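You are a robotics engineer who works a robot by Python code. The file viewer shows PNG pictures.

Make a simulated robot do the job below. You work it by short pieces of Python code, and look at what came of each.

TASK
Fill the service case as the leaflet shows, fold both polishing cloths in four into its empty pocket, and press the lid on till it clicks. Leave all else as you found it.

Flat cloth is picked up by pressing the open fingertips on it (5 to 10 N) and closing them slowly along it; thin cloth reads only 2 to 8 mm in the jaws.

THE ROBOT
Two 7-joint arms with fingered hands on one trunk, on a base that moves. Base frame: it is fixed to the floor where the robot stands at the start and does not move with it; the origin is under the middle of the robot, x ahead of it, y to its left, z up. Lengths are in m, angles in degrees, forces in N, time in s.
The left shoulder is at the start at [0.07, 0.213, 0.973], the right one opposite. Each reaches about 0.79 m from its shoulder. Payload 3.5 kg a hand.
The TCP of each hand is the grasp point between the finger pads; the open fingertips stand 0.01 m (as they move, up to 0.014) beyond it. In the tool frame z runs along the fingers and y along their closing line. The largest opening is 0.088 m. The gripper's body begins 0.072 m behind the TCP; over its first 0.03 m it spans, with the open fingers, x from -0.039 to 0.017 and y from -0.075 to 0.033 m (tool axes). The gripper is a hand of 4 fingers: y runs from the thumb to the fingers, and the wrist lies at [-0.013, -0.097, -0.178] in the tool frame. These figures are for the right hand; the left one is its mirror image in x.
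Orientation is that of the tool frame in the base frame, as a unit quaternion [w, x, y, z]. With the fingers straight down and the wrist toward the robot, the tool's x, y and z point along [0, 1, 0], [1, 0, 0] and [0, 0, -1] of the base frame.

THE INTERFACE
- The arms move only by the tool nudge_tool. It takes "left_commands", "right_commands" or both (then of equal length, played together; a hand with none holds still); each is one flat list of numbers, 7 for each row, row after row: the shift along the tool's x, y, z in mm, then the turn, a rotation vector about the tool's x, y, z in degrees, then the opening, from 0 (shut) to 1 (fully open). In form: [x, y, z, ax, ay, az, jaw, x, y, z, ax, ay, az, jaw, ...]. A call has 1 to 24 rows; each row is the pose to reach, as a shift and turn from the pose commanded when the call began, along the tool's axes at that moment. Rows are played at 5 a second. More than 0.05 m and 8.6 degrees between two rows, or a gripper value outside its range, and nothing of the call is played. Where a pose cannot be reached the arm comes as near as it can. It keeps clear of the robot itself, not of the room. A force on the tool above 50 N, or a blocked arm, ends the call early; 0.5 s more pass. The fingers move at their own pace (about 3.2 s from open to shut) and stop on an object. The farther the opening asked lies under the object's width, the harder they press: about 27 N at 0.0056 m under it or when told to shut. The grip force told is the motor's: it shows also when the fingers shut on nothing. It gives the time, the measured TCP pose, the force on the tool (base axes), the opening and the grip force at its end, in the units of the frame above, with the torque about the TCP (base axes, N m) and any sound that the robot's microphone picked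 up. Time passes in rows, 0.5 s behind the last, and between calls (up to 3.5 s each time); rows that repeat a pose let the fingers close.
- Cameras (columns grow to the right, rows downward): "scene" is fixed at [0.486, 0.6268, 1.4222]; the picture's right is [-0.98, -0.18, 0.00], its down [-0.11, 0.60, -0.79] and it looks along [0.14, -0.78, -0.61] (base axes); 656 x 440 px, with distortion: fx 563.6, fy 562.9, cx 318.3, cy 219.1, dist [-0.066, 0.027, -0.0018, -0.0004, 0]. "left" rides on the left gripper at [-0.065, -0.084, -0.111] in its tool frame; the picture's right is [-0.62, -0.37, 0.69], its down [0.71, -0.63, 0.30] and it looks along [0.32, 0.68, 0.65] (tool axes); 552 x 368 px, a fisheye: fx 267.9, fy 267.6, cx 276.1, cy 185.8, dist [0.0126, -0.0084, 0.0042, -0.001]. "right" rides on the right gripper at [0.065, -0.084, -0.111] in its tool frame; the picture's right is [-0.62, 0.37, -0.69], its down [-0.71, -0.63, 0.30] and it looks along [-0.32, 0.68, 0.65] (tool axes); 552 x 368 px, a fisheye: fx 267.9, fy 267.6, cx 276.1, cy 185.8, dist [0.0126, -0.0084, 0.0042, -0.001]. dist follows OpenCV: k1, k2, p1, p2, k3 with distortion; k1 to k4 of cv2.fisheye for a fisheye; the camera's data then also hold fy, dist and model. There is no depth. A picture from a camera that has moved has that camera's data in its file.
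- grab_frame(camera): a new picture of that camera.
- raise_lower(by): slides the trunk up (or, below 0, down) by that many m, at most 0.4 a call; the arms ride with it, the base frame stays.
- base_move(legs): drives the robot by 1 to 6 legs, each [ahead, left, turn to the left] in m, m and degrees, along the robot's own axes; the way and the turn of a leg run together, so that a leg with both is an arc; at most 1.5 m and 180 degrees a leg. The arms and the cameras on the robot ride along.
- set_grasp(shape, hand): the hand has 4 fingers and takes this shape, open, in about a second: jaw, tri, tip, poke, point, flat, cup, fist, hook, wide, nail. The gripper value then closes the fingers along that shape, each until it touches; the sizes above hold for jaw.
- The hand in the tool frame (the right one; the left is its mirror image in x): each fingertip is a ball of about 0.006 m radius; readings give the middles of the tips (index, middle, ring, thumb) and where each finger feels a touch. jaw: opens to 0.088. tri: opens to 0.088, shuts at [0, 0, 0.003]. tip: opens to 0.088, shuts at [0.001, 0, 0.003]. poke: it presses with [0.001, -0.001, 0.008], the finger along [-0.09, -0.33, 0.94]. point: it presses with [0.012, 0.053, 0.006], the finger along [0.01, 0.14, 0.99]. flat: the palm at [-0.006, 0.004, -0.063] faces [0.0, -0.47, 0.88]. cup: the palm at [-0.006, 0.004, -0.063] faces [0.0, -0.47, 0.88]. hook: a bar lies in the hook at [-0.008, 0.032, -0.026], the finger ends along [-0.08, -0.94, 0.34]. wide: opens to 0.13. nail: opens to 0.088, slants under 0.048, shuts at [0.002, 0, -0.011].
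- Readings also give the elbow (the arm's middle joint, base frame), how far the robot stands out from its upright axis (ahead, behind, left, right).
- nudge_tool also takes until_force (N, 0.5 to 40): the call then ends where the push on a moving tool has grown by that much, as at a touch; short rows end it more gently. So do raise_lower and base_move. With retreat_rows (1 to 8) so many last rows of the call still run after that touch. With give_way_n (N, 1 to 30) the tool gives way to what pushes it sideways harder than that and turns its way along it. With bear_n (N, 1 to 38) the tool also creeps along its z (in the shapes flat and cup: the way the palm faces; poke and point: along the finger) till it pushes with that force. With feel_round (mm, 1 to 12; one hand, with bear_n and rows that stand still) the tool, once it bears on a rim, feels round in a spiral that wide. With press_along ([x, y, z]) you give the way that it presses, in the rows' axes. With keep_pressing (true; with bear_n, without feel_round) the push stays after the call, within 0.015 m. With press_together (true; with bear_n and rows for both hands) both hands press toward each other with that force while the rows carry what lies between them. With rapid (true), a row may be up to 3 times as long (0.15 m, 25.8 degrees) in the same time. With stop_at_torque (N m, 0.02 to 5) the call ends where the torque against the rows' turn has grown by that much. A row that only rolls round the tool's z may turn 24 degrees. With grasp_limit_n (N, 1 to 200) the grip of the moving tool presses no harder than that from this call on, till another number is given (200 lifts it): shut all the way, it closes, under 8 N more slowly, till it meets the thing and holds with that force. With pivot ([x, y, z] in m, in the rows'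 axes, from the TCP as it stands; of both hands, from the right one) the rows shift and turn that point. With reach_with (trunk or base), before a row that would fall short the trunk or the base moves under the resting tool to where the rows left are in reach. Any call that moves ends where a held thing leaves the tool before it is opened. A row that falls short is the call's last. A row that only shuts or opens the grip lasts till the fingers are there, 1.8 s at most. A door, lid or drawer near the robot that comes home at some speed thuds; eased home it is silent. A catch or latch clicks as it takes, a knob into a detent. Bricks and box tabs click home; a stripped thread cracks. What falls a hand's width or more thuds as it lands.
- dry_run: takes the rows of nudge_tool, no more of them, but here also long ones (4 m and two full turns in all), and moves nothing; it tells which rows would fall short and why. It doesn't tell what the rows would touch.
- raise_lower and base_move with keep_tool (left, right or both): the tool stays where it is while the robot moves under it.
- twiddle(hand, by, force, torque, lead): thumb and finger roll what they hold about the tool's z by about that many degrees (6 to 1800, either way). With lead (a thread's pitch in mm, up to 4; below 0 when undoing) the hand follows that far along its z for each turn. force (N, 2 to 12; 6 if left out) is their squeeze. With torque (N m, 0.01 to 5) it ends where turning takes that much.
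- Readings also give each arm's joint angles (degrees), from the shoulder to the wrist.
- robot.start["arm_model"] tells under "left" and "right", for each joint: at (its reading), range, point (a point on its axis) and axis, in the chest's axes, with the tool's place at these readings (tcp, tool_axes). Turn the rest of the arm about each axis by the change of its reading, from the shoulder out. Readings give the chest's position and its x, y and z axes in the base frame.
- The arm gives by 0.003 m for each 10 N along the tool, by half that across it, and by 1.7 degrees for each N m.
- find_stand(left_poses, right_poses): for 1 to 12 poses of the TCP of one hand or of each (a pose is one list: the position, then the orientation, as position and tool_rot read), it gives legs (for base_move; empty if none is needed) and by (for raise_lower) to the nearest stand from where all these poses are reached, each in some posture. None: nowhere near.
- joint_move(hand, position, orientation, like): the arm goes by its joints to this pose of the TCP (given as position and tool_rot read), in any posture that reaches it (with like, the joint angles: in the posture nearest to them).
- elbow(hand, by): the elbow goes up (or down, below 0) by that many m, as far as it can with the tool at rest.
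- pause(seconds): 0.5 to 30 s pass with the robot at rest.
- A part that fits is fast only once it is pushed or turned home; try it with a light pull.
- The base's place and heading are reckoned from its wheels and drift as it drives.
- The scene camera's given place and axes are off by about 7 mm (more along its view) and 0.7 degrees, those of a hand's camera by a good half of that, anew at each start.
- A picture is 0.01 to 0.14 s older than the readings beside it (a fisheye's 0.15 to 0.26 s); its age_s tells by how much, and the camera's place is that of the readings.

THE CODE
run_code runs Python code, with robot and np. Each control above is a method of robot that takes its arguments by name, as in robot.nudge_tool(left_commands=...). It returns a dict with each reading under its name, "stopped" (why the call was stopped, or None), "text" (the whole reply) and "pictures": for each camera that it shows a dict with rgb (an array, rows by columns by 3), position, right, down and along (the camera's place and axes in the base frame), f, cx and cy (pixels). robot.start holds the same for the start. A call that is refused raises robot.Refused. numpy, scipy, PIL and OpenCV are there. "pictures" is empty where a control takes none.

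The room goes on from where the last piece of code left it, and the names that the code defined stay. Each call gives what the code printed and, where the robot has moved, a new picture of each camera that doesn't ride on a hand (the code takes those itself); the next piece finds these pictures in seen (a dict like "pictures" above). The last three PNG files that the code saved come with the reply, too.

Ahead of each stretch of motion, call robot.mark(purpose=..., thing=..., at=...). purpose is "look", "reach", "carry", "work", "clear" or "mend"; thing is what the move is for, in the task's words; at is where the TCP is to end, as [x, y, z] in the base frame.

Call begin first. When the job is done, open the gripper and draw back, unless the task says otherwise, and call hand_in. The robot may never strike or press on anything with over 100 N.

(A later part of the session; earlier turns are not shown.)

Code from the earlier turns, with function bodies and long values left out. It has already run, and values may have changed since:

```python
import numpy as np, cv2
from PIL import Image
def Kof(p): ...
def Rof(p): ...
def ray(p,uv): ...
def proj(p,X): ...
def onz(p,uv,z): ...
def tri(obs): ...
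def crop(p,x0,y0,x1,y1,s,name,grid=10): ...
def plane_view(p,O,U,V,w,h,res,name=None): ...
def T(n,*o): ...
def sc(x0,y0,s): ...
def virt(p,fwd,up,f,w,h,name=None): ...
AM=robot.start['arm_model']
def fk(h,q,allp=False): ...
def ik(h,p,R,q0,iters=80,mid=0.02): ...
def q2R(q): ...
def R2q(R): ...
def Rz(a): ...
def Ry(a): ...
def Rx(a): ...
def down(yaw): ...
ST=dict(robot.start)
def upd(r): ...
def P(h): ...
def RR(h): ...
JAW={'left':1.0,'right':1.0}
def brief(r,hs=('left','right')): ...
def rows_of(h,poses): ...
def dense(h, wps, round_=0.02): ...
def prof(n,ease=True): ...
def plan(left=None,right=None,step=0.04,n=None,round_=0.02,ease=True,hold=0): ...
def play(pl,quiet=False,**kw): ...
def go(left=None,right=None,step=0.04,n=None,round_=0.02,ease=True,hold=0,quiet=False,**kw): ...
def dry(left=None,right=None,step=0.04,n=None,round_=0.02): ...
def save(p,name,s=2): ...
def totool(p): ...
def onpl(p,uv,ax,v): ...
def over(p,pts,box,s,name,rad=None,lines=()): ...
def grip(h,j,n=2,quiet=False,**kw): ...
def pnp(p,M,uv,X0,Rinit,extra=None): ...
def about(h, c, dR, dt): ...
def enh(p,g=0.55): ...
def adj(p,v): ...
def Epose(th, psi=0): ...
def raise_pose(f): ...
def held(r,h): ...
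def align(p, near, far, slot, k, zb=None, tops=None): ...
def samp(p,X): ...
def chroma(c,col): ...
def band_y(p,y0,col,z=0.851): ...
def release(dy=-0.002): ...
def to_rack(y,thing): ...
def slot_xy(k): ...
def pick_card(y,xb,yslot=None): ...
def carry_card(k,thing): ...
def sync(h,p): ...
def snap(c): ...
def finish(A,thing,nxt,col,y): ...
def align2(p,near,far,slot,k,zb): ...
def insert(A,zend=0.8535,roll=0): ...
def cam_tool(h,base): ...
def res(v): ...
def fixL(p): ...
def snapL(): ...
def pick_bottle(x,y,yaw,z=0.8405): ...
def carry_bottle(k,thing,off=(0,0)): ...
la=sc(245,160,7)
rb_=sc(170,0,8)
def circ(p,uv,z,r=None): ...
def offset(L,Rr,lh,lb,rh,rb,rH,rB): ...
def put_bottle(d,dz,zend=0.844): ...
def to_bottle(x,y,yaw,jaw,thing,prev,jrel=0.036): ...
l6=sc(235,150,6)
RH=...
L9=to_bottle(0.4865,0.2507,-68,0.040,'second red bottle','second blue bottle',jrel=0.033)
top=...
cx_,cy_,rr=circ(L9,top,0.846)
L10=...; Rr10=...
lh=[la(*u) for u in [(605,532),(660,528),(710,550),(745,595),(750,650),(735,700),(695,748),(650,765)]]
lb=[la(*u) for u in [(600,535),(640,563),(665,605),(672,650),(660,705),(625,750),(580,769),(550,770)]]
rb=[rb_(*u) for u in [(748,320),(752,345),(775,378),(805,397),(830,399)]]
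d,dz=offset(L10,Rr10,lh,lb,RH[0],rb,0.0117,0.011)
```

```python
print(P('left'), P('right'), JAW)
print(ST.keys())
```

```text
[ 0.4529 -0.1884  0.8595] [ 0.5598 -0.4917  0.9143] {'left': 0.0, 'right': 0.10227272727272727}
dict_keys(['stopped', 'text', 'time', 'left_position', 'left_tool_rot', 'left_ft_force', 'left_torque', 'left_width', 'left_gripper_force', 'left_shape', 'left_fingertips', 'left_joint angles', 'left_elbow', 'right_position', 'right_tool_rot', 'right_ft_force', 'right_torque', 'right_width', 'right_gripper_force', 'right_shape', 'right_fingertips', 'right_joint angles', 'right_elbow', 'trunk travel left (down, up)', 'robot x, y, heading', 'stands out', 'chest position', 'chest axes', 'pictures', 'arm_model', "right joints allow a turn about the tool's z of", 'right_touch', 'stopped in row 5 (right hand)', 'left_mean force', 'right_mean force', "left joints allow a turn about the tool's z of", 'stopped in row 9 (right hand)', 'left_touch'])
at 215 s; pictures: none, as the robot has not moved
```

```python
print(ST['left_width'], ST['left_fingertips'], ST['left_ft_force'], ST.get('left_touch'))
pr=snap('right'); pl_=snapL(); ps=snap('scene')
save(pr,'r.png'); save(pl_,'l.png'); save(ps,'s.png')
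```

```text
0.0137 [[-0.007, 0.0113, 0.0029], [0.008, 0.0147, 0.0037], [0.0213, -0.0043, -0.0554], [0.0015, -0.0142, 0.0016]] [0.1, -0.1, 0.0] [[-0.004, 0.008, 0.0032], [0.007, 0.0111, 0.0036], None, [0.0017, -0.0101, 0.0033]]
at 215 s; pictures: r.png, l.png, s.png
```

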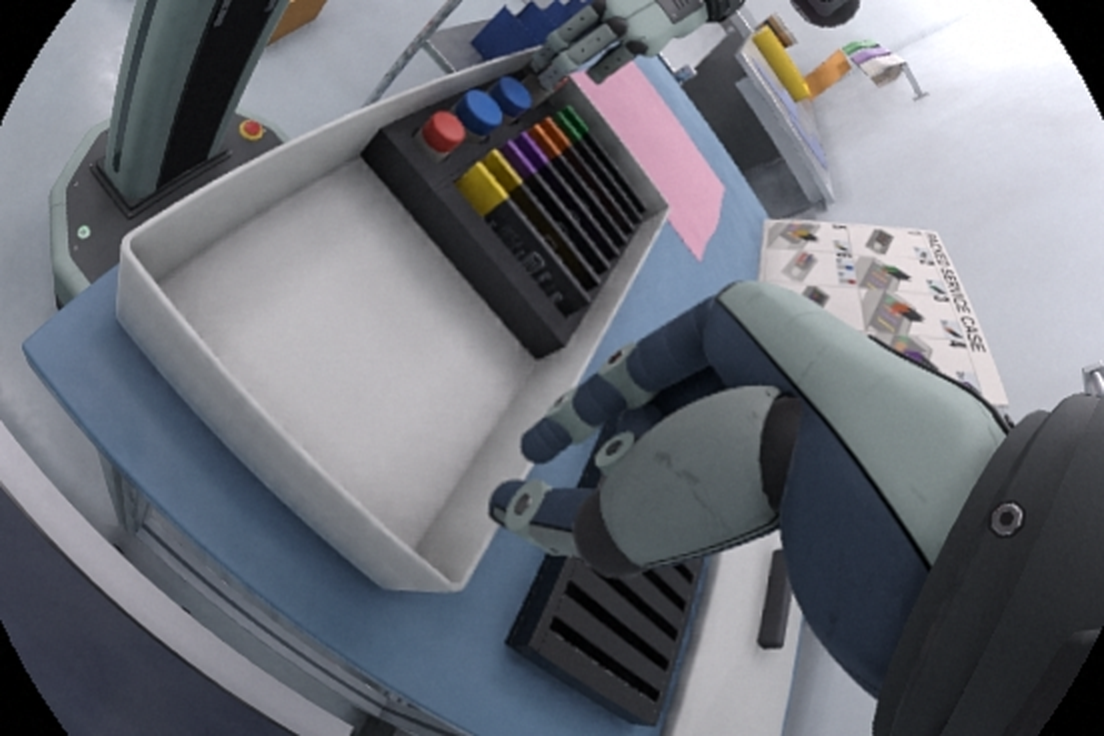

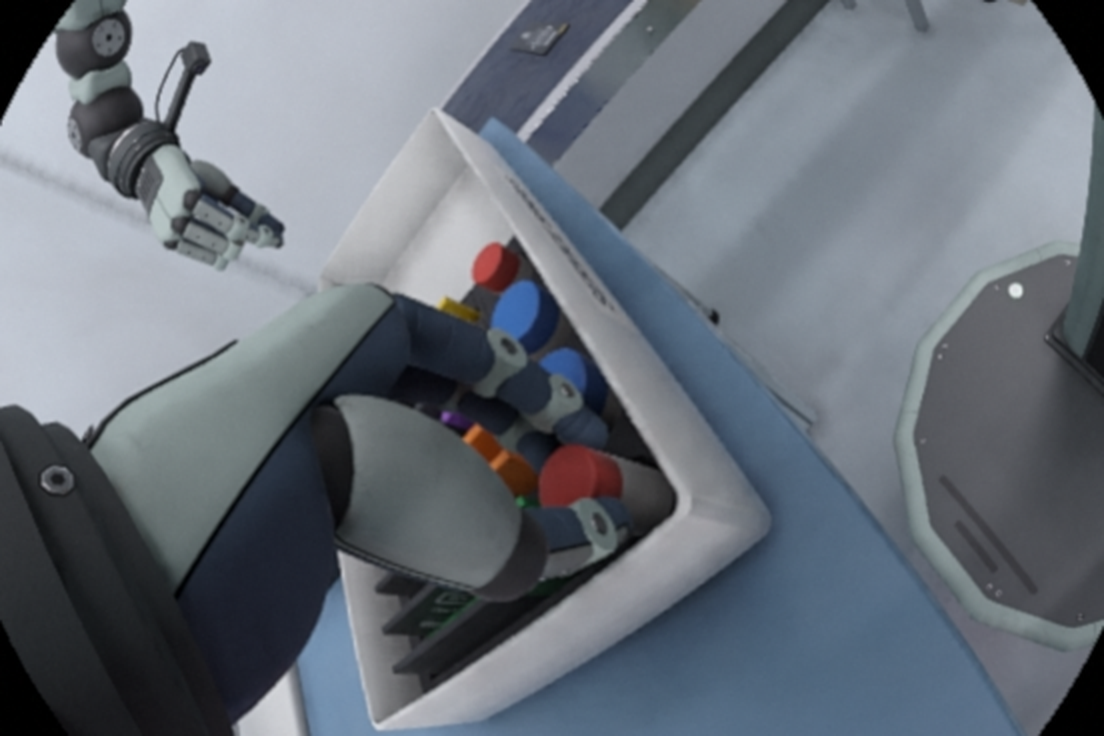

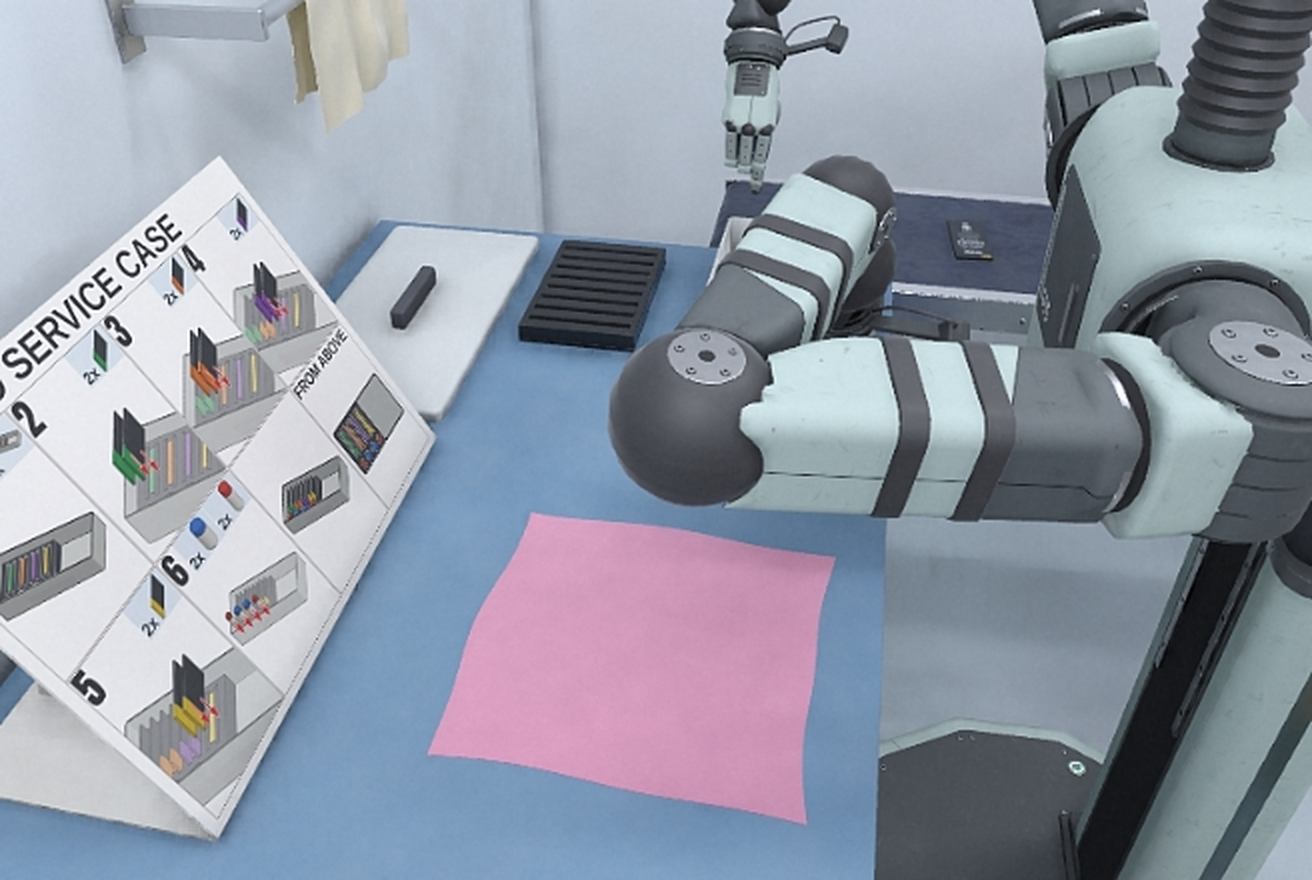

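```python
p=P('left')
robot.mark(purpose='clear',thing='red bottle',at=[p[0],p[1],0.93])
r=grip('left',0.026/0.088,n=2)
pl_=snapL(); save(pl_,'l.png'); pr=snap('right'); crop(pr,190,10,330,110,8,'r.png')
```

```text
t 216.8 stopped: None
left [ 0.4516 -0.1893  0.86  ] ypr [-90.2  -0.    0.5] F [0.7, -2.0, 1.1] T [0.01, 0.0, -0.02] w 0.0255 g 0.1 q [94.2, 19.4, 97.9, 133.3, 60.6, 6.2, -65.6]
   left_mean force : [0.32, -0.56, 0.18]
   left_touch : [None, None, None, [-0.0009, -0.025, 0.0044]]
   right_mean force : [0.04, 0.37, 0.71]
   left joints allow a turn about the tool's z of : [110.0, -50.0]
[[[-0.0073, 0.0189, 0.0022], [0.0077, 0.019, 0.0029], [0.0204, -0.0067, -0.0468], [-0.0002, -0.0173, 0.0014]]]
at 217 s; pictures: scene, l.png, r.png
```

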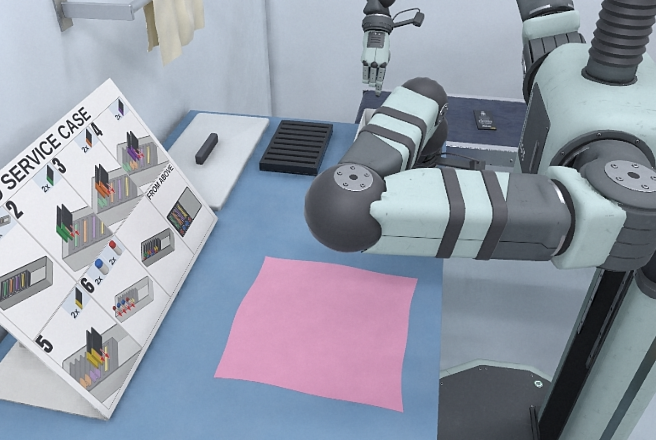

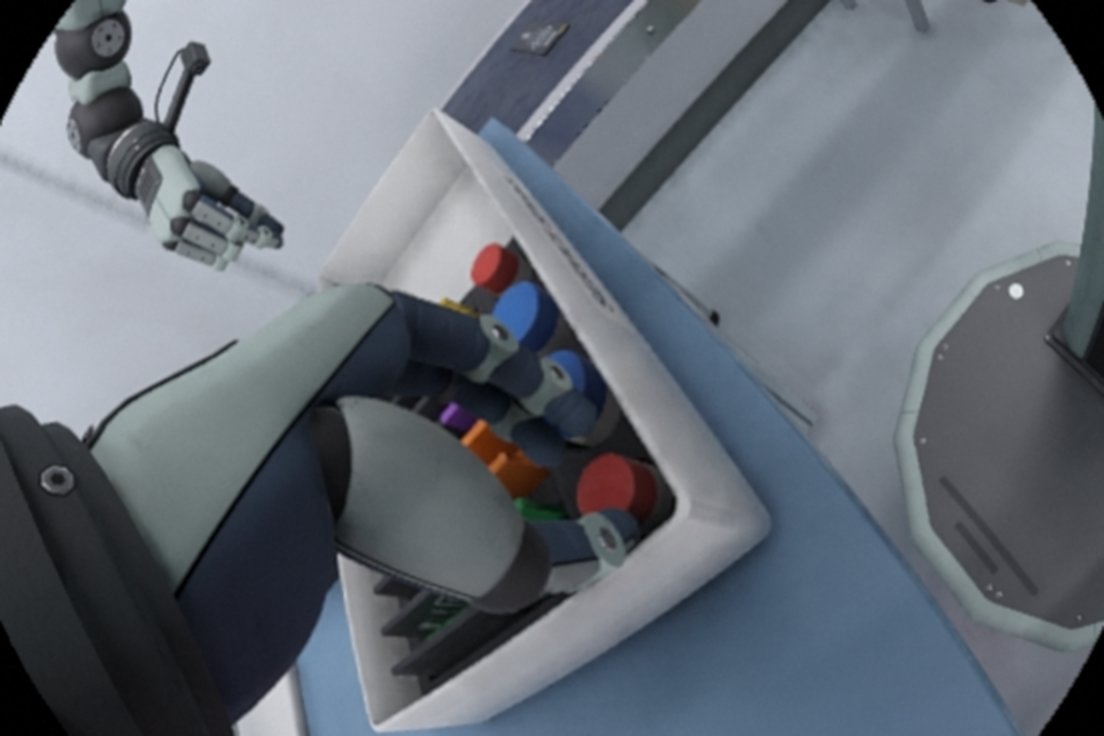

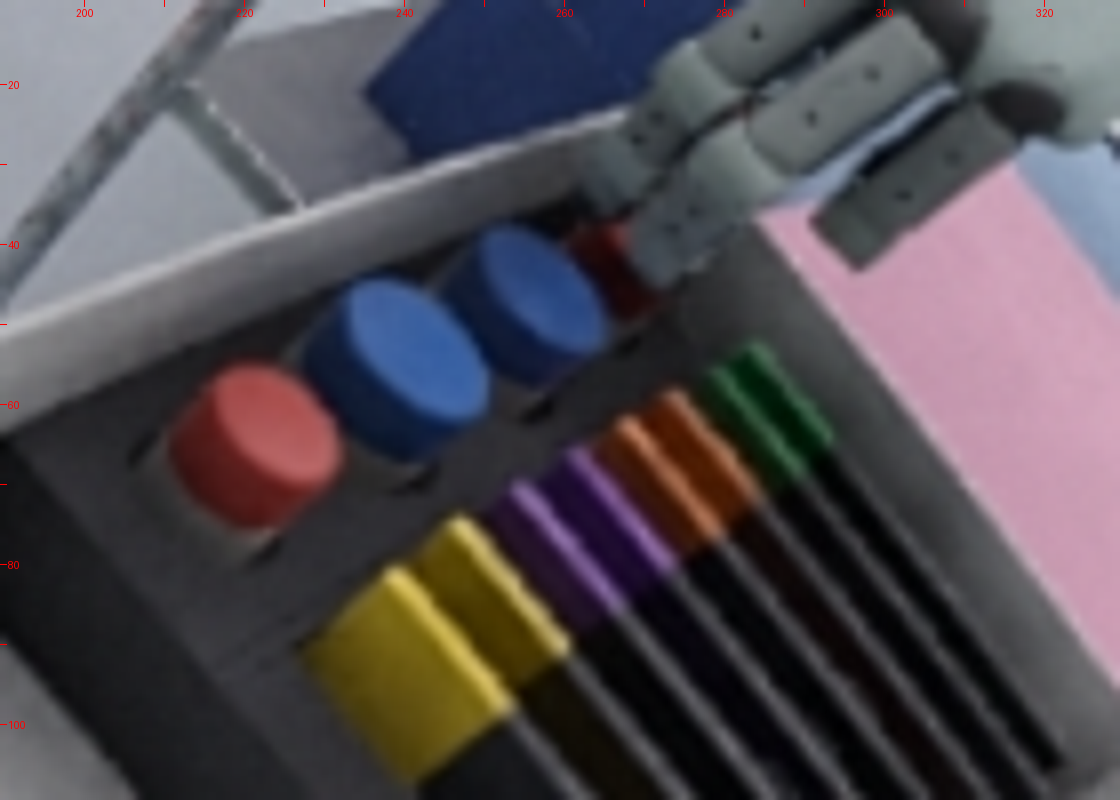

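```python
p=P('left')
r=go(left=[(p+[0,-0.002,0.015],None,None),(p+[0.004,0.0,0.075],None,None)],step=0.03)
pl_=snapL(); save(pl_,'l.png'); pr=snap('right'); crop(pr,170,0,350,190,5,'r.png')
```

```text
t 218.2 stopped: None
left [ 0.455  -0.1887  0.934 ] ypr [-90.1  -0.    0.3] F [0.0, 0.2, 0.0] T [-0.01, -0.02, -0.01] w 0.0259 g 0.0 q [103.8, 20.0, 106.6, 131.2, 63.5, -7.1, -59.3]
   left joints allow a turn about the tool's z of : [110.0, -60.0]
at 218 s; pictures: scene, l.png, r.png
```

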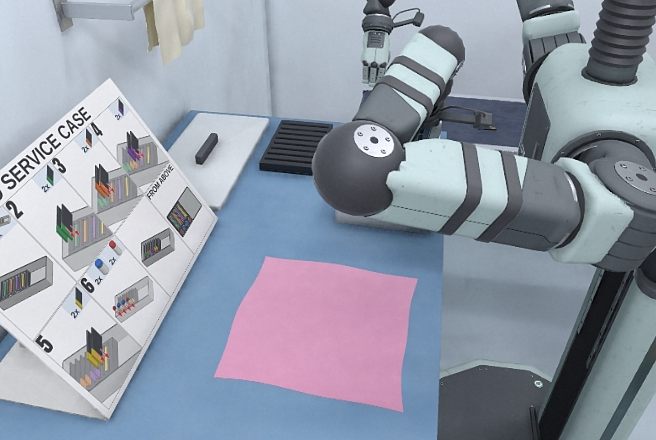

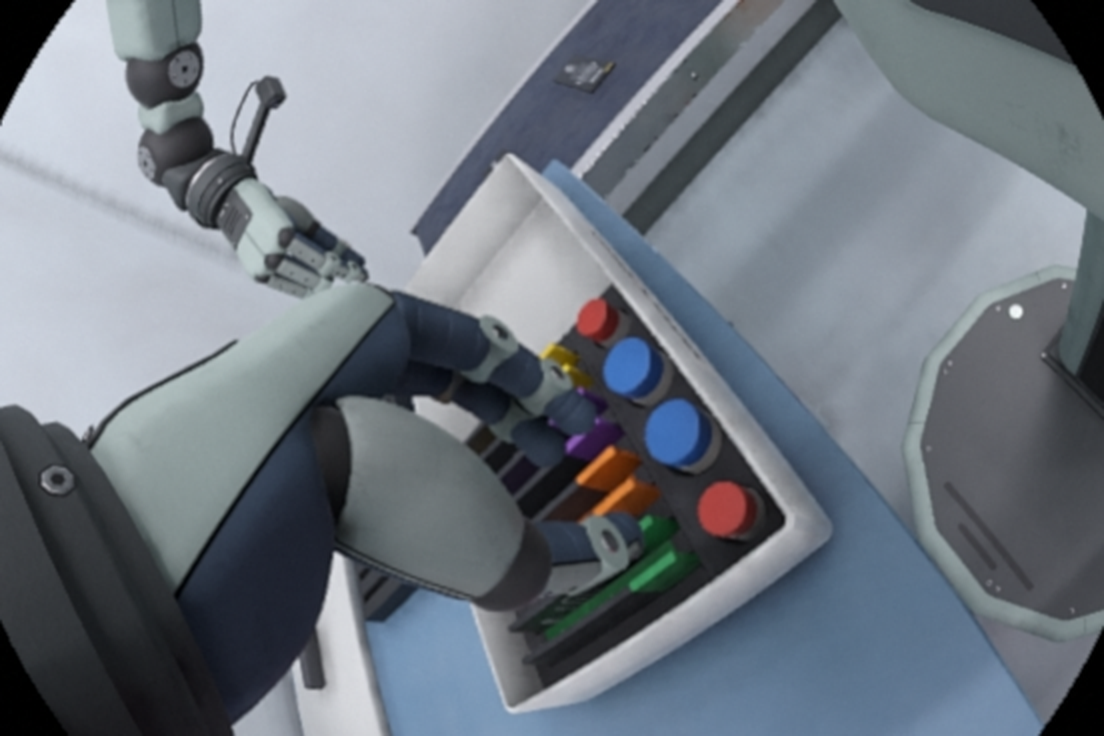

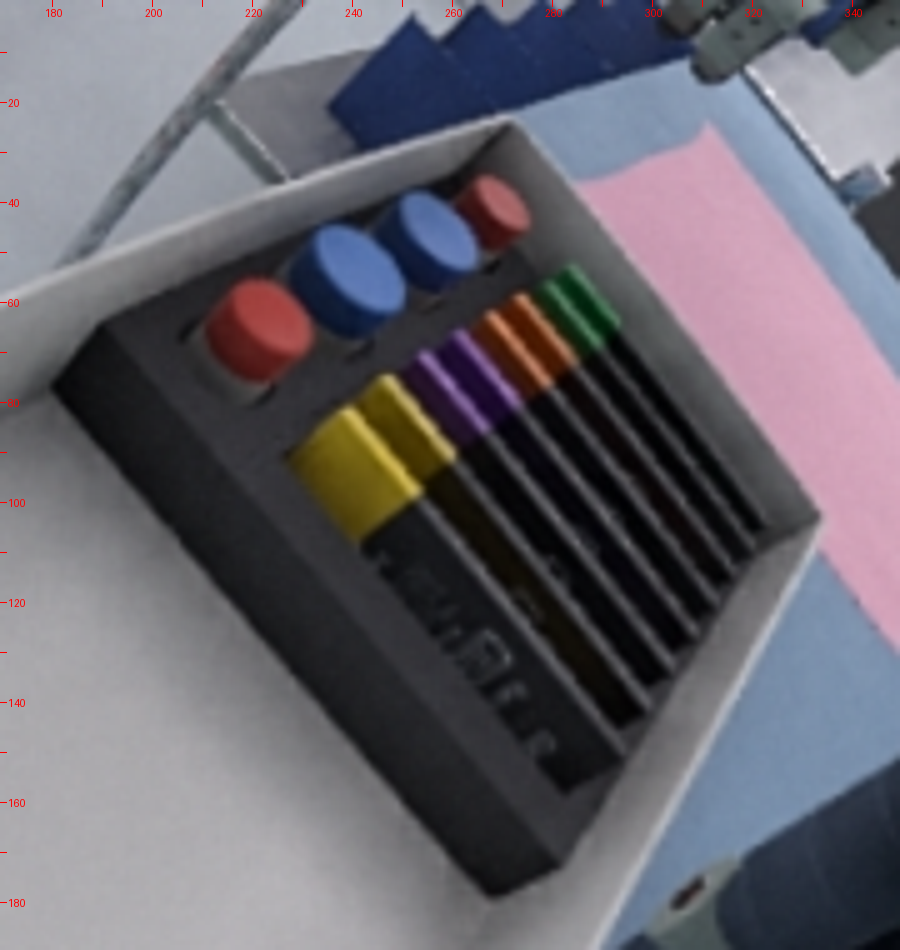

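```python
ps=snap('scene')
def topview(p,x0,x1,y0,y1,z=0.802,res=0.0005,name=None,grid=0.05):
    # picture: up = +x, left = +y
    from PIL import ImageDraw
    out=plane_view(p,[x1,y1,z],[0,-1,0],[-1,0,0],y1-y0,x1-x0,res)
    im=Image.fromarray(out); d=ImageDraw.Draw(im)
    if grid:
        for x in np.arange(np.ceil(x0/grid)*grid,x1,grid):
            Y=(x1-x)/res; d.text((2,Y-5),'%.2f'%x,fill=(255,255,0))
            for y in np.arange(np.ceil(y0/grid)*grid,y1,grid):
                X=(y1-y)/res; d.line([X-3,Y,X+3,Y],fill=(255,255,0)); d.line([X,Y-3,X,Y+3],fill=(255,255,0))
        for y in np.arange(np.ceil(y0/grid)*grid,y1,grid):
            X=(y1-y)/res; d.text((X-12,2),'%.2f'%y,fill=(255,255,0))
    if name: im.save(name)
    return im
topview(ps,0.38,0.80,-0.16,0.30,name='t.png')
crop(ps,120,0,240,80,9,'b.png')
print(ST['chest position'],ST['robot x, y, heading'],ST['left_joint angles'],ST['right_joint angles'],AM['left']['range'],AM['right']['range'])
```

```text
[0.1808, -0.1251, 1.0534] [0.1741, -0.1224, 0.1] [103.8, 20.0, 106.6, 131.2, 63.5, -7.1, -59.3] [164.8, 39.3, -23.2, 103.5, -8.7, -64.3, -114.3] [[-66.0, 170.0], [-23.0, 147.0], [-147.0, 147.0], [2.0, 144.0], [-84.0, 84.0], [-115.0, 115.0], [-172.0, 172.0]] [[-66.0, 170.0], [-23.0, 147.0], [-147.0, 147.0], [2.0, 144.0], [-84.0, 84.0], [-115.0, 115.0], [-172.0, 172.0]]
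at 218 s; pictures: t.png, b.png
```

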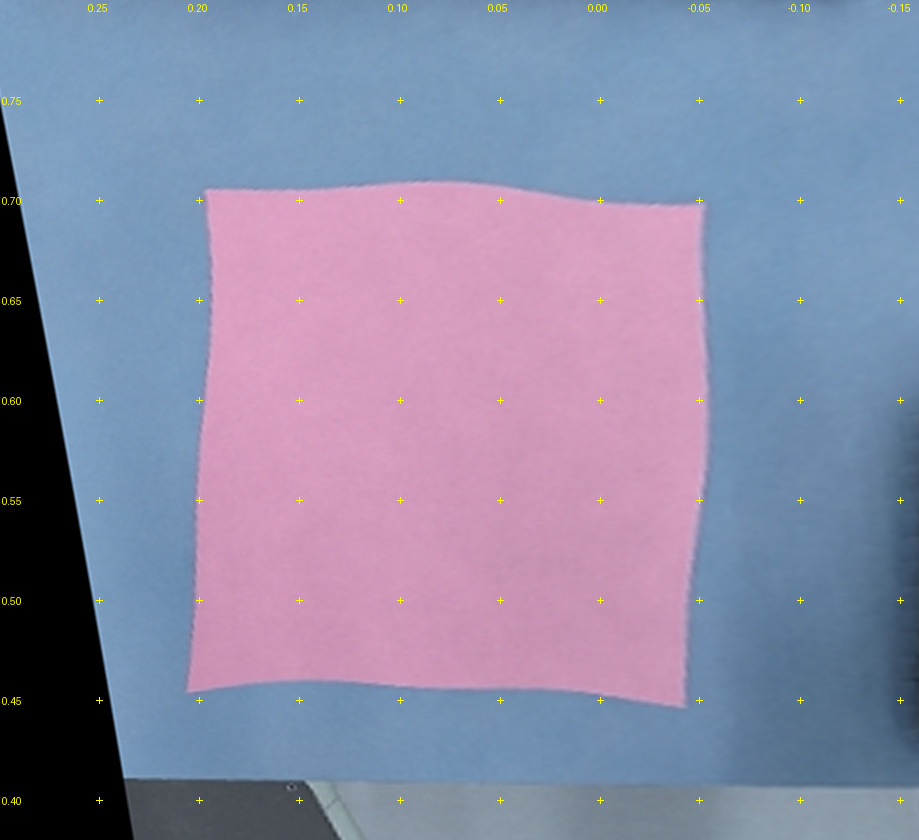

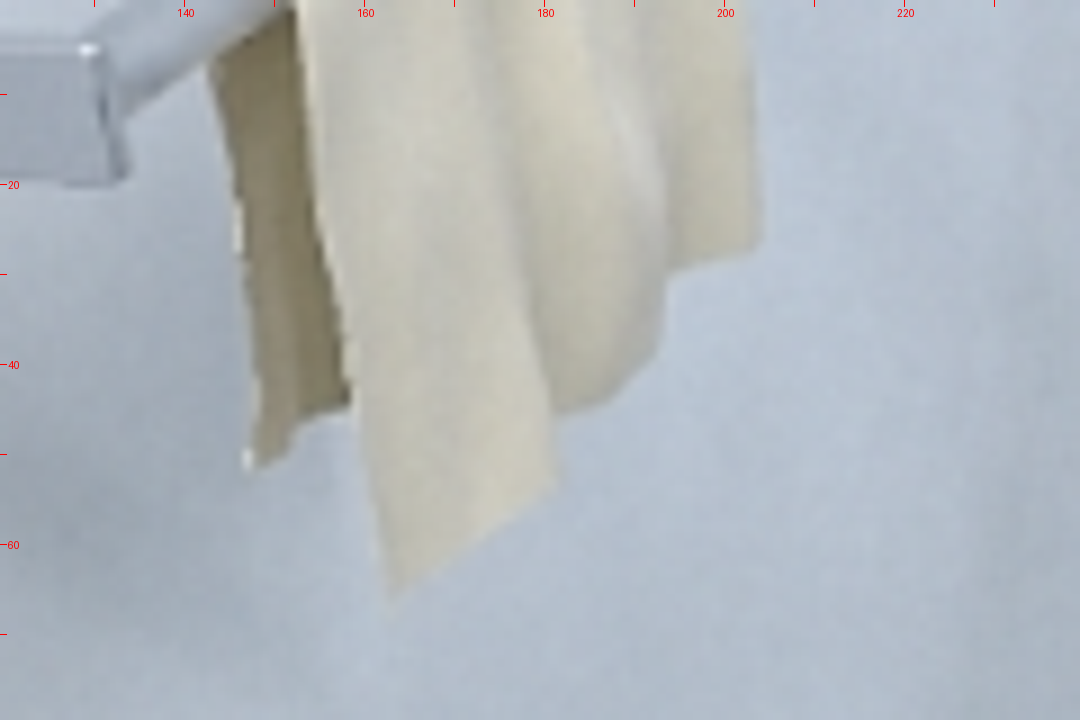

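```python
C=np.array(ST['chest position'])
def chk(h,poses,C_=None,q0=None):
    C_=C if C_ is None else np.array(C_)
    q=np.array(ST[h+'_joint angles'] if q0 is None else q0,float); rg=np.array(AM[h]['range'])
    for p,R in poses:
        q,e,a=ik(h,np.array(p)-C_,R,q)
        print(h,np.round(p,3),'err %.4f %.1f'%(e,a),np.round(q),'margin',np.round(np.minimum(q-rg[:,0],rg[:,1]-q).min()))
    return q
for yawl in (0,):
    chk('left',[((0.52,0.0,0.93),down(-45)),((0.58,0.165,0.87),down(yawl)),((0.58,0.165,0.806),down(yawl)),((0.58,0.165,0.96),down(yawl)),((0.70,0.165,0.815),down(yawl))])
    chk('right',[((0.56,-0.25,0.93),down(45)),((0.575,-0.025,0.87),down(0)),((0.575,-0.025,0.806),down(0)),((0.575,-0.025,0.96),down(0)),((0.70,-0.025,0.815),down(0)),((0.64,0.07,0.81),down(90)),((0.64,0.07,1.0),down(90)),((0.505,-0.48,1.0),down(90)),((0.505,-0.38,0.83),down(90))])
dry(left=[((0.52,0.0,0.93),down(-45),0.5),((0.58,0.165,0.87),down(0),0.5),((0.58,0.165,0.806),None,0.5),((0.58,0.165,0.96),None,0),((0.70,0.165,0.815),None,0)],
    right=[((0.56,-0.25,0.93),down(45),0.5),((0.575,-0.025,0.87),down(0),0.5),((0.575,-0.025,0.806),None,0.5),((0.575,-0.025,0.96),None,0),((0.70,-0.025,0.815),None,0)])
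```

```text
left [0.52 0.   0.93] err 0.0324 5.2 [132.  59.  77. 143.  58.  -4. -39.] margin 1.0
left [0.58  0.165 0.87 ] err 0.0000 0.0 [134.  76.  57. 140.  72.  18. -29.] margin 4.0
left [0.58  0.165 0.806] err 0.0000 0.0 [121.  78.  54. 138.  60.  31. -37.] margin 6.0
left [0.58  0.165 0.96 ] err 0.0000 0.0 [149.  71.  63. 137.  81.  -1. -26.] margin 3.0
left [0.7   0.165 0.815] err 0.0000 0.0 [117.  59.  53. 111.  48.  20. -43.] margin 33.0
right [ 0.56 -0.25  0.93] err 0.0000 0.0 [134.  56.  68. 139.  53.  -3. -47.] margin 5.0
right [ 0.575 -0.025  0.87 ] err 0.0000 0.0 [133. -18.  69. 107.  66.   1.  34.] margin 5.0
right [ 0.575 -0.025  0.806] err 0.0000 0.0 [121. -21.  65. 105.  69.  11.  36.] margin 2.0
right [ 0.575 -0.025  0.96 ] err 0.0000 0.0 [145. -12.  74. 105.  66. -12.  27.] margin 11.0
right [ 0.7   -0.025  0.815] err 0.0000 0.0 [111. -15.  62.  78.  64.  11.   4.] margin 8.0
right [0.64 0.07 0.81] err 0.0000 0.0 [102. -10.  66.  68.  30. -23. -86.] margin 13.0
right [0.64 0.07 1.  ] err 0.0000 0.0 [125. -10.  70.  63.  32. -44. -75.] margin 13.0
right [ 0.505 -0.48   1.   ] err 0.0314 3.3 [ 169.   69.   26.  103.   83.  -60. -153.] margin 1.0
right [ 0.505 -0.38   0.83 ] err 0.0000 0.0 [ 122.   83.   59.  127.   61.  -30. -129.] margin 17.0
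left hand would fall short: row 5, 6, 7, 8, 9, 10, 11, 12, 13, 14, 15, 16, 17, 18, 19 (row 5: joint 4 at its end (1 is at the shoulder); short by 0.032 m and 7.0 degrees; another posture of the arm reaches the last pose; with reach_with the robot looks for a place from which the rows are in reach)
right hand would fall short: row 8, 9, 10, 11, 12, 13, 14, 15, 16, 17, 18, 19, 20, 21, 22, 23, 24 (row 8: the arm would meet the robot's body; short by 0.006 m and 1.0 degrees; another posture of the arm reaches the last pose; with reach_with the robot looks for a place from which the rows are in reach)
left fingertips at the last pose, as now bent (base frame): [[0.718, 0.156, 0.811], [0.718, 0.171, 0.811], [0.693, 0.185, 0.861], [0.68, 0.163, 0.811]]
right fingertips at the last pose, as now bent (base frame): [[0.709, -0.022, 0.812], [0.695, -0.03, 0.855], [0.693, -0.044, 0.861], [0.688, -0.023, 0.813]]
at 218 s; pictures: scene
```

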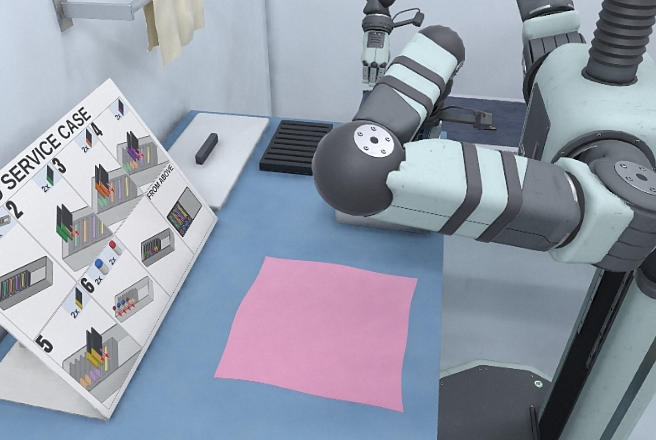

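```python
import itertools,time
def marg(h,poses,C_,q0):
    q=np.array(q0,float); rg=np.array(AM[h]['range']); m=999; worst=None; j2=999
    for i,(p,R) in enumerate(poses):
        q,e,a=ik(h,np.array(p)-C_,R,q,iters=50)
        mm=np.minimum(q-rg[:,0],rg[:,1]-q); k=mm.min()-1000*e-a
        if k<m: m=k; worst=(i,int(mm.argmin()))
        j2=min(j2,q[1])
    return round(m,1),worst,round(j2)
qn=[90,30,60,100,40,10,0]
t0=time.time()
for bx,by,cz in itertools.product((0.06,0.10,0.13),(-0.06,-0.02,0.02),(1.05,1.13)):
    C_=np.array([bx,by,cz]); out=[]
    for xe,xm in((0.70,0.64),(0.47,0.52)):
        L=[((0.58,0.165,0.806),down(0)),((0.58,0.165,0.96),down(0)),((xe,0.165,0.815),down(0))]
        Rr=[((0.575,-0.025,0.806),down(0)),((0.575,-0.025,0.96),down(0)),((xe,-0.025,0.815),down(0)),((xm,0.07,0.81),down(90)),((xm,0.07,1.0),down(90)),((0.52,-0.2,1.0),down(90)),((0.505,-0.48,1.0),down(90)),((0.505,-0.38,0.83),down(90))]
        out+= [marg('left',L,C_,qn),marg('right',Rr,C_,qn)]
    print(C_,out)
print(time.time()-t0)
```

```text
[ 0.06 -0.06  1.05] [(np.float64(22.7), (1, 4), 30), (np.float64(1.1), (4, 1), -21), (np.float64(3.8), (2, 3), 44), (np.float64(12.8), (2, 1), -10)]
[ 0.06 -0.06  1.13] [(np.float64(28.5), (1, 4), 29), (np.float64(-2.0), (3, 1), -20), (np.float64(10.4), (2, 3), 44), (np.float64(10.1), (2, 1), -13)]
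[ 0.06 -0.02  1.05] [(np.float64(24.0), (1, 4), 24), (np.float64(14.0), (4, 1), -9), (np.float64(3.7), (2, 3), 36), (np.float64(18.7), (2, 1), -4)]
[ 0.06 -0.02  1.13] [(np.float64(29.1), (1, 4), 23), (np.float64(11.7), (3, 1), -11), (np.float64(10.4), (2, 3), 36), (np.float64(15.4), (2, 1), -8)]
[0.06 0.02 1.05] [(np.float64(25.1), (1, 4), 18), (np.float64(11.7), (6, 5), -2), (np.float64(5.0), (2, 3), 23), (np.float64(12.0), (6, 5), 2)]
[0.06 0.02 1.13] [(np.float64(29.5), (1, 4), 17), (np.float64(19.0), (3, 1), -4), (np.float64(11.7), (2, 3), 20), (np.float64(20.7), (2, 3), -2)]
[ 0.1  -0.06  1.05] [(np.float64(18.8), (1, 4), 36), (np.float64(6.0), (6, 0), -9), (np.float64(-48.9), (2, 3), 48), (np.float64(6.0), (6, 0), -14)]
[ 0.1  -0.06  1.13] [(np.float64(19.4), (1, 3), 35), (np.float64(11.9), (6, 0), -11), (np.float64(2.6), (2, 3), 48), (np.float64(4.7), (2, 1), -18)]
[ 0.1  -0.02  1.05] [(np.float64(20.6), (0, 3), 29), (np.float64(9.7), (6, 0), -1), (np.float64(-51.7), (2, 3), 32), (np.float64(9.7), (6, 0), -9)]
[ 0.1  -0.02  1.13] [(np.float64(19.2), (1, 3), 28), (np.float64(15.8), (6, 0), -4), (np.float64(2.5), (2, 3), 29), (np.float64(9.2), (2, 1), -14)]
[0.1  0.02 1.05] [(np.float64(21.7), (0, 3), 22), (np.float64(15.3), (6, 0), 5), (np.float64(-38.6), (2, 3), 17), (np.float64(6.3), (2, 3), -3)]
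[0.1  0.02 1.13] [(np.float64(20.3), (1, 3), 21), (np.float64(21.3), (6, 0), 2), (np.float64(3.9), (2, 3), 10), (np.float64(13.5), (2, 3), -9)]
[ 0.13 -0.06  1.05] [(np.float64(13.6), (0, 3), 40), (np.float64(-12.2), (6, 0), -8), (np.float64(-107.2), (2, 3), 51), (np.float64(-12.1), (6, 0), -18)]
[ 0.13 -0.06  1.13] [(np.float64(12.1), (1, 3), 38), (np.float64(4.2), (6, 0), -9), (np.float64(-32.0), (2, 3), 51), (np.float64(-0.0), (2, 1), -22)]
[ 0.13 -0.02  1.05] [(np.float64(13.4), (0, 3), 32), (np.float64(2.6), (6, 0), -2), (np.float64(-113.3), (2, 3), 29), (np.float64(2.6), (6, 0), -13)]
[ 0.13 -0.02  1.13] [(np.float64(11.8), (1, 3), 31), (np.float64(8.5), (6, 0), -3), (np.float64(-33.8), (2, 3), 17), (np.float64(3.7), (2, 1), -19)]
[0.13 0.02 1.05] [(np.float64(14.6), (0, 3), 25), (np.float64(7.4), (6, 0), 5), (np.float64(-96.2), (2, 3), 12), (np.float64(0.0), (2, 3), -8)]
[0.13 0.02 1.13] [(np.float64(13.0), (1, 3), 23), (np.float64(13.5), (6, 0), 3), (np.float64(-20.6), (2, 3), -1), (np.float64(7.5), (2, 1), -16)]
3.7546796798706055
at 218 s; pictures: none, as the robot has not moved
```

```python
robot.mark(purpose='reach',thing='pink polishing cloth',at=[0.58,0.165,0.81])
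r=upd(robot.raise_lower(by=0.075)); brief(r)
r=upd(robot.base_move(legs=[[-0.088,0.142,0]])); brief(r)
for h in('left','right'):
    r=upd(robot.set_grasp(shape='jaw',hand=h)); JAW[h]=1.0
C=np.array(ST['chest position']); print(C,ST['robot x, y, heading'])
dry(left=[((0.58,0.165,0.88),down(0),0.5)],right=[((0.53,-0.15,0.96),down(35),0.6),((0.575,-0.025,0.88),down(0),0.5)])
```

```text
t 219.6 stopped: None
left [ 0.4553 -0.1883  1.0084] ypr [-90.2  -0.    0.5] F [0.2, 0.0, 0.0] T [0.0, 0.01, -0.01] w 0.0259 g 0.0 q [103.1, 19.9, 107.3, 131.2, 64.3, -6.9, -59.5]
right [ 0.5606 -0.4912  0.9887] ypr [89.8 -0.   0.2] F [0.2, 0.4, 0.7] T [-0.09, 0.01, 0.01] w 0.0104 g 0.1 q [164.9, 39.7, -22.8, 103.6, -7.6, -64.3, -114.8]
t 221.7 stopped: None
left [ 0.3659 -0.0488  1.0089] ypr [-90.2  -0.2   0.2] F [0.2, -0.2, 0.3] T [0.05, 0.01, -0.01] w 0.0259 g 0.0 q [103.1, 19.9, 107.3, 131.2, 64.2, -6.7, -59.6]
right [ 0.4705 -0.3514  0.9893] ypr [89.8 -0.   0.1] F [0.1, 0.4, 0.4] T [-0.09, -0.02, 0.01] w 0.0104 g 0.1 q [164.9, 39.7, -22.8, 103.5, -7.6, -64.3, -114.8]
[0.0909 0.015  1.1281] [0.0894, 0.0125, 0.1]
every row is in reach
left fingertips at the last pose, as now bent (base frame): [[0.63, 0.159, 0.878], [0.63, 0.175, 0.877], [0.63, 0.188, 0.88], [0.53, 0.165, 0.879]]
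right fingertips at the last pose, as now bent (base frame): [[0.624, -0.019, 0.878], [0.622, -0.033, 0.877], [0.619, -0.047, 0.879], [0.526, -0.024, 0.878]]
at 224 s; pictures: scene
```

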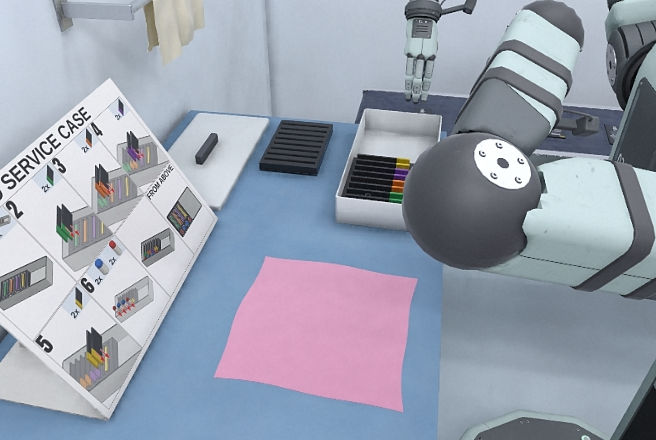

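```python
pr0=snap('right'); pl0=snapL()
robot.mark(purpose='reach',thing='pink polishing cloth',at=[0.58,0.165,0.81])
r=go(left=[((0.578,0.165,0.87),down(0),0.5)],right=[((0.53,-0.15,0.96),down(35),0.6),((0.572,-0.028,0.87),down(0),0.5)],step=0.045,round_=0.06)
pr=snap('right'); pl_=snapL()
a=topview(pr,0.40,0.76,-0.12,0.26,res=0.0006); b=topview(pl_,0.40,0.76,-0.12,0.26,res=0.0006)
im=Image.new('RGB',(a.width*2,a.height)); im.paste(b,(0,0)); im.paste(a,(a.width,0)); im.save('t.png')
save(pr,'r.png'); save(pl_,'l.png')
```

```text
t 229.6 stopped: None
left [0.5764 0.1644 0.8689] ypr [-0.2 -0.1 -0.2] F [0.1, 0.1, 0.1] T [0.0, 0.01, -0.01] w 0.0437 g 0.2 q [100.5, 39.0, 73.5, 119.6, 69.7, 34.3, -12.7]
right [ 0.5727 -0.0261  0.8708] ypr [ 0.   0.  -0.2] F [-0.1, 0.1, 0.6] T [-0.02, 0.01, -0.01] w 0.044 g 0.1 q [133.5, -10.9, 31.1, 115.4, 31.1, 15.6, 23.7]
   left joints allow a turn about the tool's z of : [210.0, -60.0]
   right joints allow a turn about the tool's z of : [20.0, -240.0]
at 230 s; pictures: scene, t.png, r.png, l.png
```

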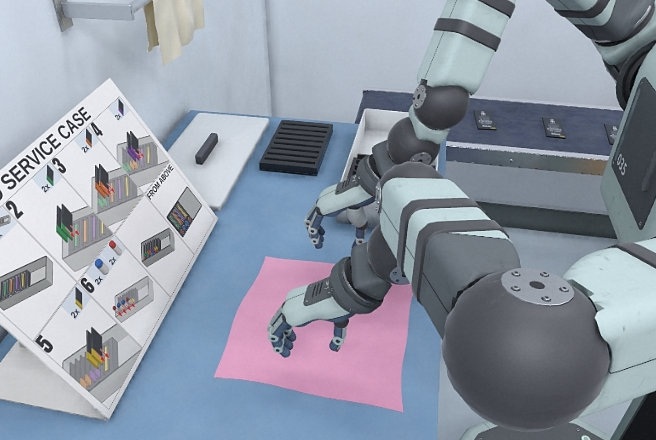

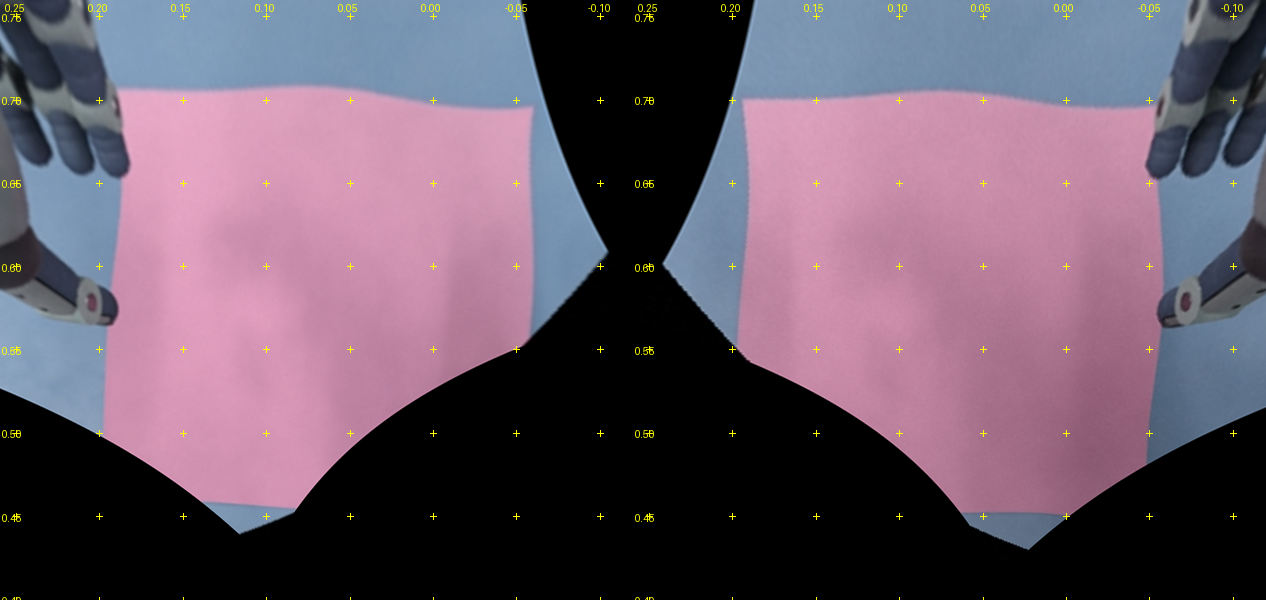

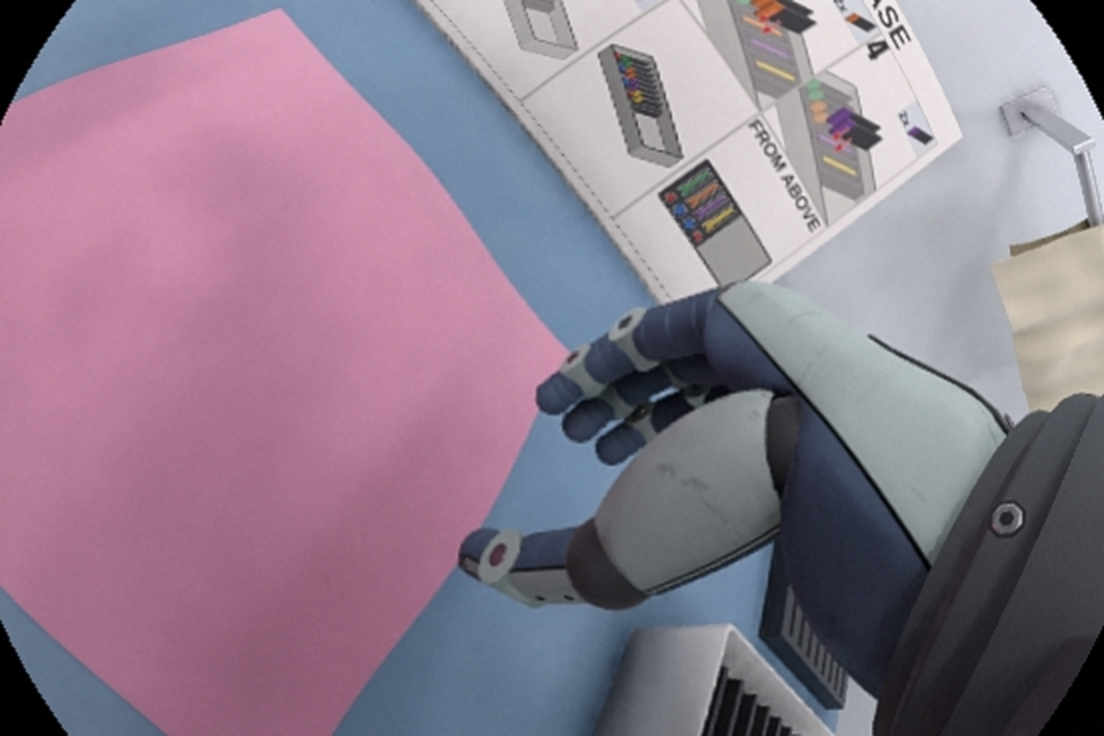

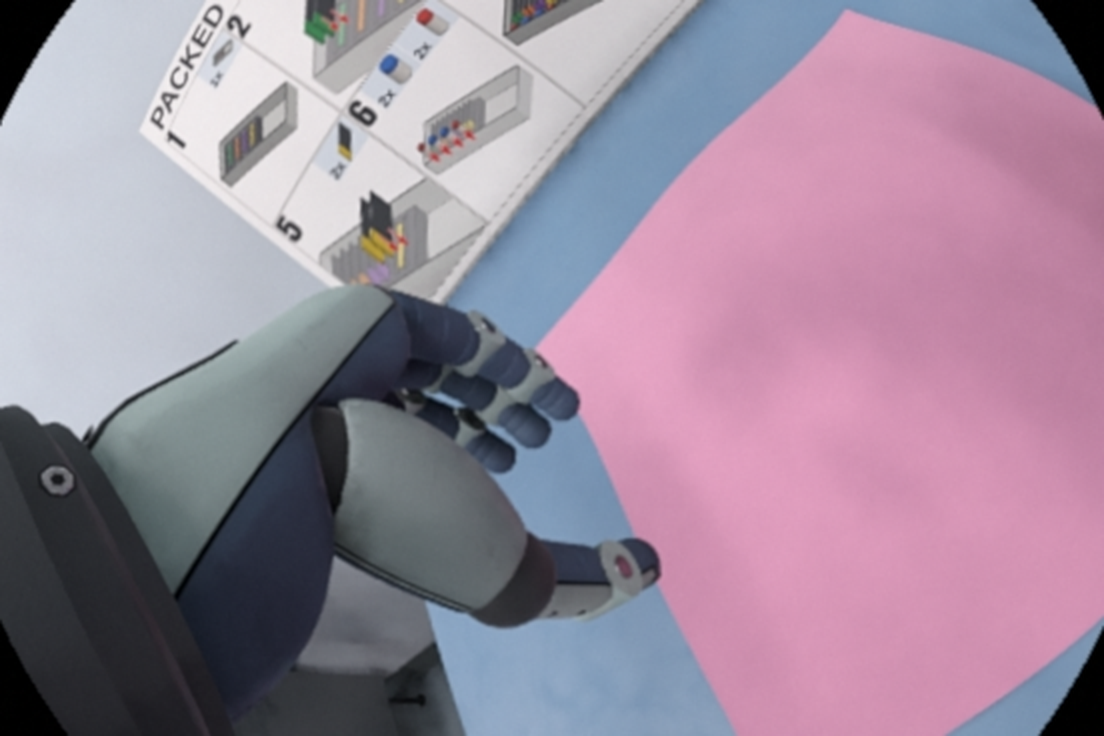

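```python
print(ST['left_fingertips'],ST['right_fingertips'])
r=go(left=[((0.582,0.162,0.816),down(0),0.5)],right=[((0.574,-0.026,0.816),down(0),0.5)],step=0.02)
def pinch_rows(j0,pre=6,stepw=0.004,post=4):
    ws=[j0*0.088]*pre; w=j0*0.088
    while w-stepw>0.0125: w-=stepw; ws.append(w)
    ws+=[0.0]*post
    out=[]
    for w in ws: out+=[0,0,0,0,0,0,float(w/0.088)]
    return out
rows=pinch_rows(0.5); print(len(rows)//7)
robot.mark(purpose='work',thing='pink polishing cloth',at=[0.582,0.162,0.81])
r=upd(robot.nudge_tool(left_commands=rows,right_commands=rows,bear_n=7,grasp_limit_n=20)); JAW['left']=JAW['right']=0.0
brief(r); print(ST['left_fingertips'],ST['right_fingertips'])
pr=snap('right'); pl_=snapL(); save(pr,'r.png'); save(pl_,'l.png')
```

```text
[[-0.0057, 0.0271, 0.0024], [0.0099, 0.0298, 0.0035], [0.0235, 0.0294, -0.0004], [0.0003, -0.0282, 0.0034]] [[0.005, 0.0283, 0.0035], [-0.0093, 0.0291, 0.0022], [-0.0235, 0.0287, 0.0], [0.0004, -0.0278, 0.0037]]
t 230.9 stopped: None
left [0.5818 0.1617 0.817 ] ypr [ 0.2  0.2 -0. ] F [0.5, 0.0, 0.2] T [0.0, 0.06, 0.0] w 0.0437 g 0.0 q [93.9, 37.1, 69.8, 114.3, 61.6, 40.1, -18.3]
right [ 0.5742 -0.0255  0.8165] ypr [ 0.   0.  -0.2] F [-0.1, 0.2, 0.7] T [-0.03, 0.03, -0.01] w 0.044 g 0.1 q [122.1, -10.6, 30.6, 110.8, 34.5, 22.4, 22.3]
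   left joints allow a turn about the tool's z of : [210.0, -50.0]
   right joints allow a turn about the tool's z of : [50.0, -240.0]
17
t 233.3 stopped: stopped in row 8 (left hand): the held thing left the tool; the commanded pose is now the measured one
left [0.5837 0.1611 0.8099] ypr [ 0.3 -0.2  0. ] F [0.2, 1.3, 3.5] T [-0.01, -0.01, 0.0] w 0.0337 g 0.1 q [93.1, 37.0, 69.0, 113.5, 59.8, 41.0, -19.4]
right [ 0.5762 -0.0263  0.8082] ypr [ 0.   0.  -0.2] F [0.3, 0.4, 1.2] T [-0.04, 0.02, -0.01] w 0.0189 g 9.4 q [120.7, -10.9, 29.8, 109.7, 34.0, 23.0, 21.9]
   left_mean force : [0.68, 1.18, 4.38]
   right_mean force : [0.31, 0.2, 3.82]
   left joints allow a turn about the tool's z of : [210.0, -50.0]
   right joints allow a turn about the tool's z of : [50.0, -250.0]
   stopped in row 8 (left hand) : the held thing left the tool; the commanded pose is now the measured one
[[-0.005, 0.0237, 0.0034], [0.0085, 0.0229, 0.0031], [0.0223, 0.0251, -0.0004], [-0.0004, -0.0226, 0.0021]] [[0.0048, 0.0102, 0.0017], [-0.0083, 0.0148, 0.0015], [-0.0223, 0.0133, 0.0003], [0.0009, -0.0056, -0.0015]]
at 233 s; pictures: scene, r.png, l.png
```

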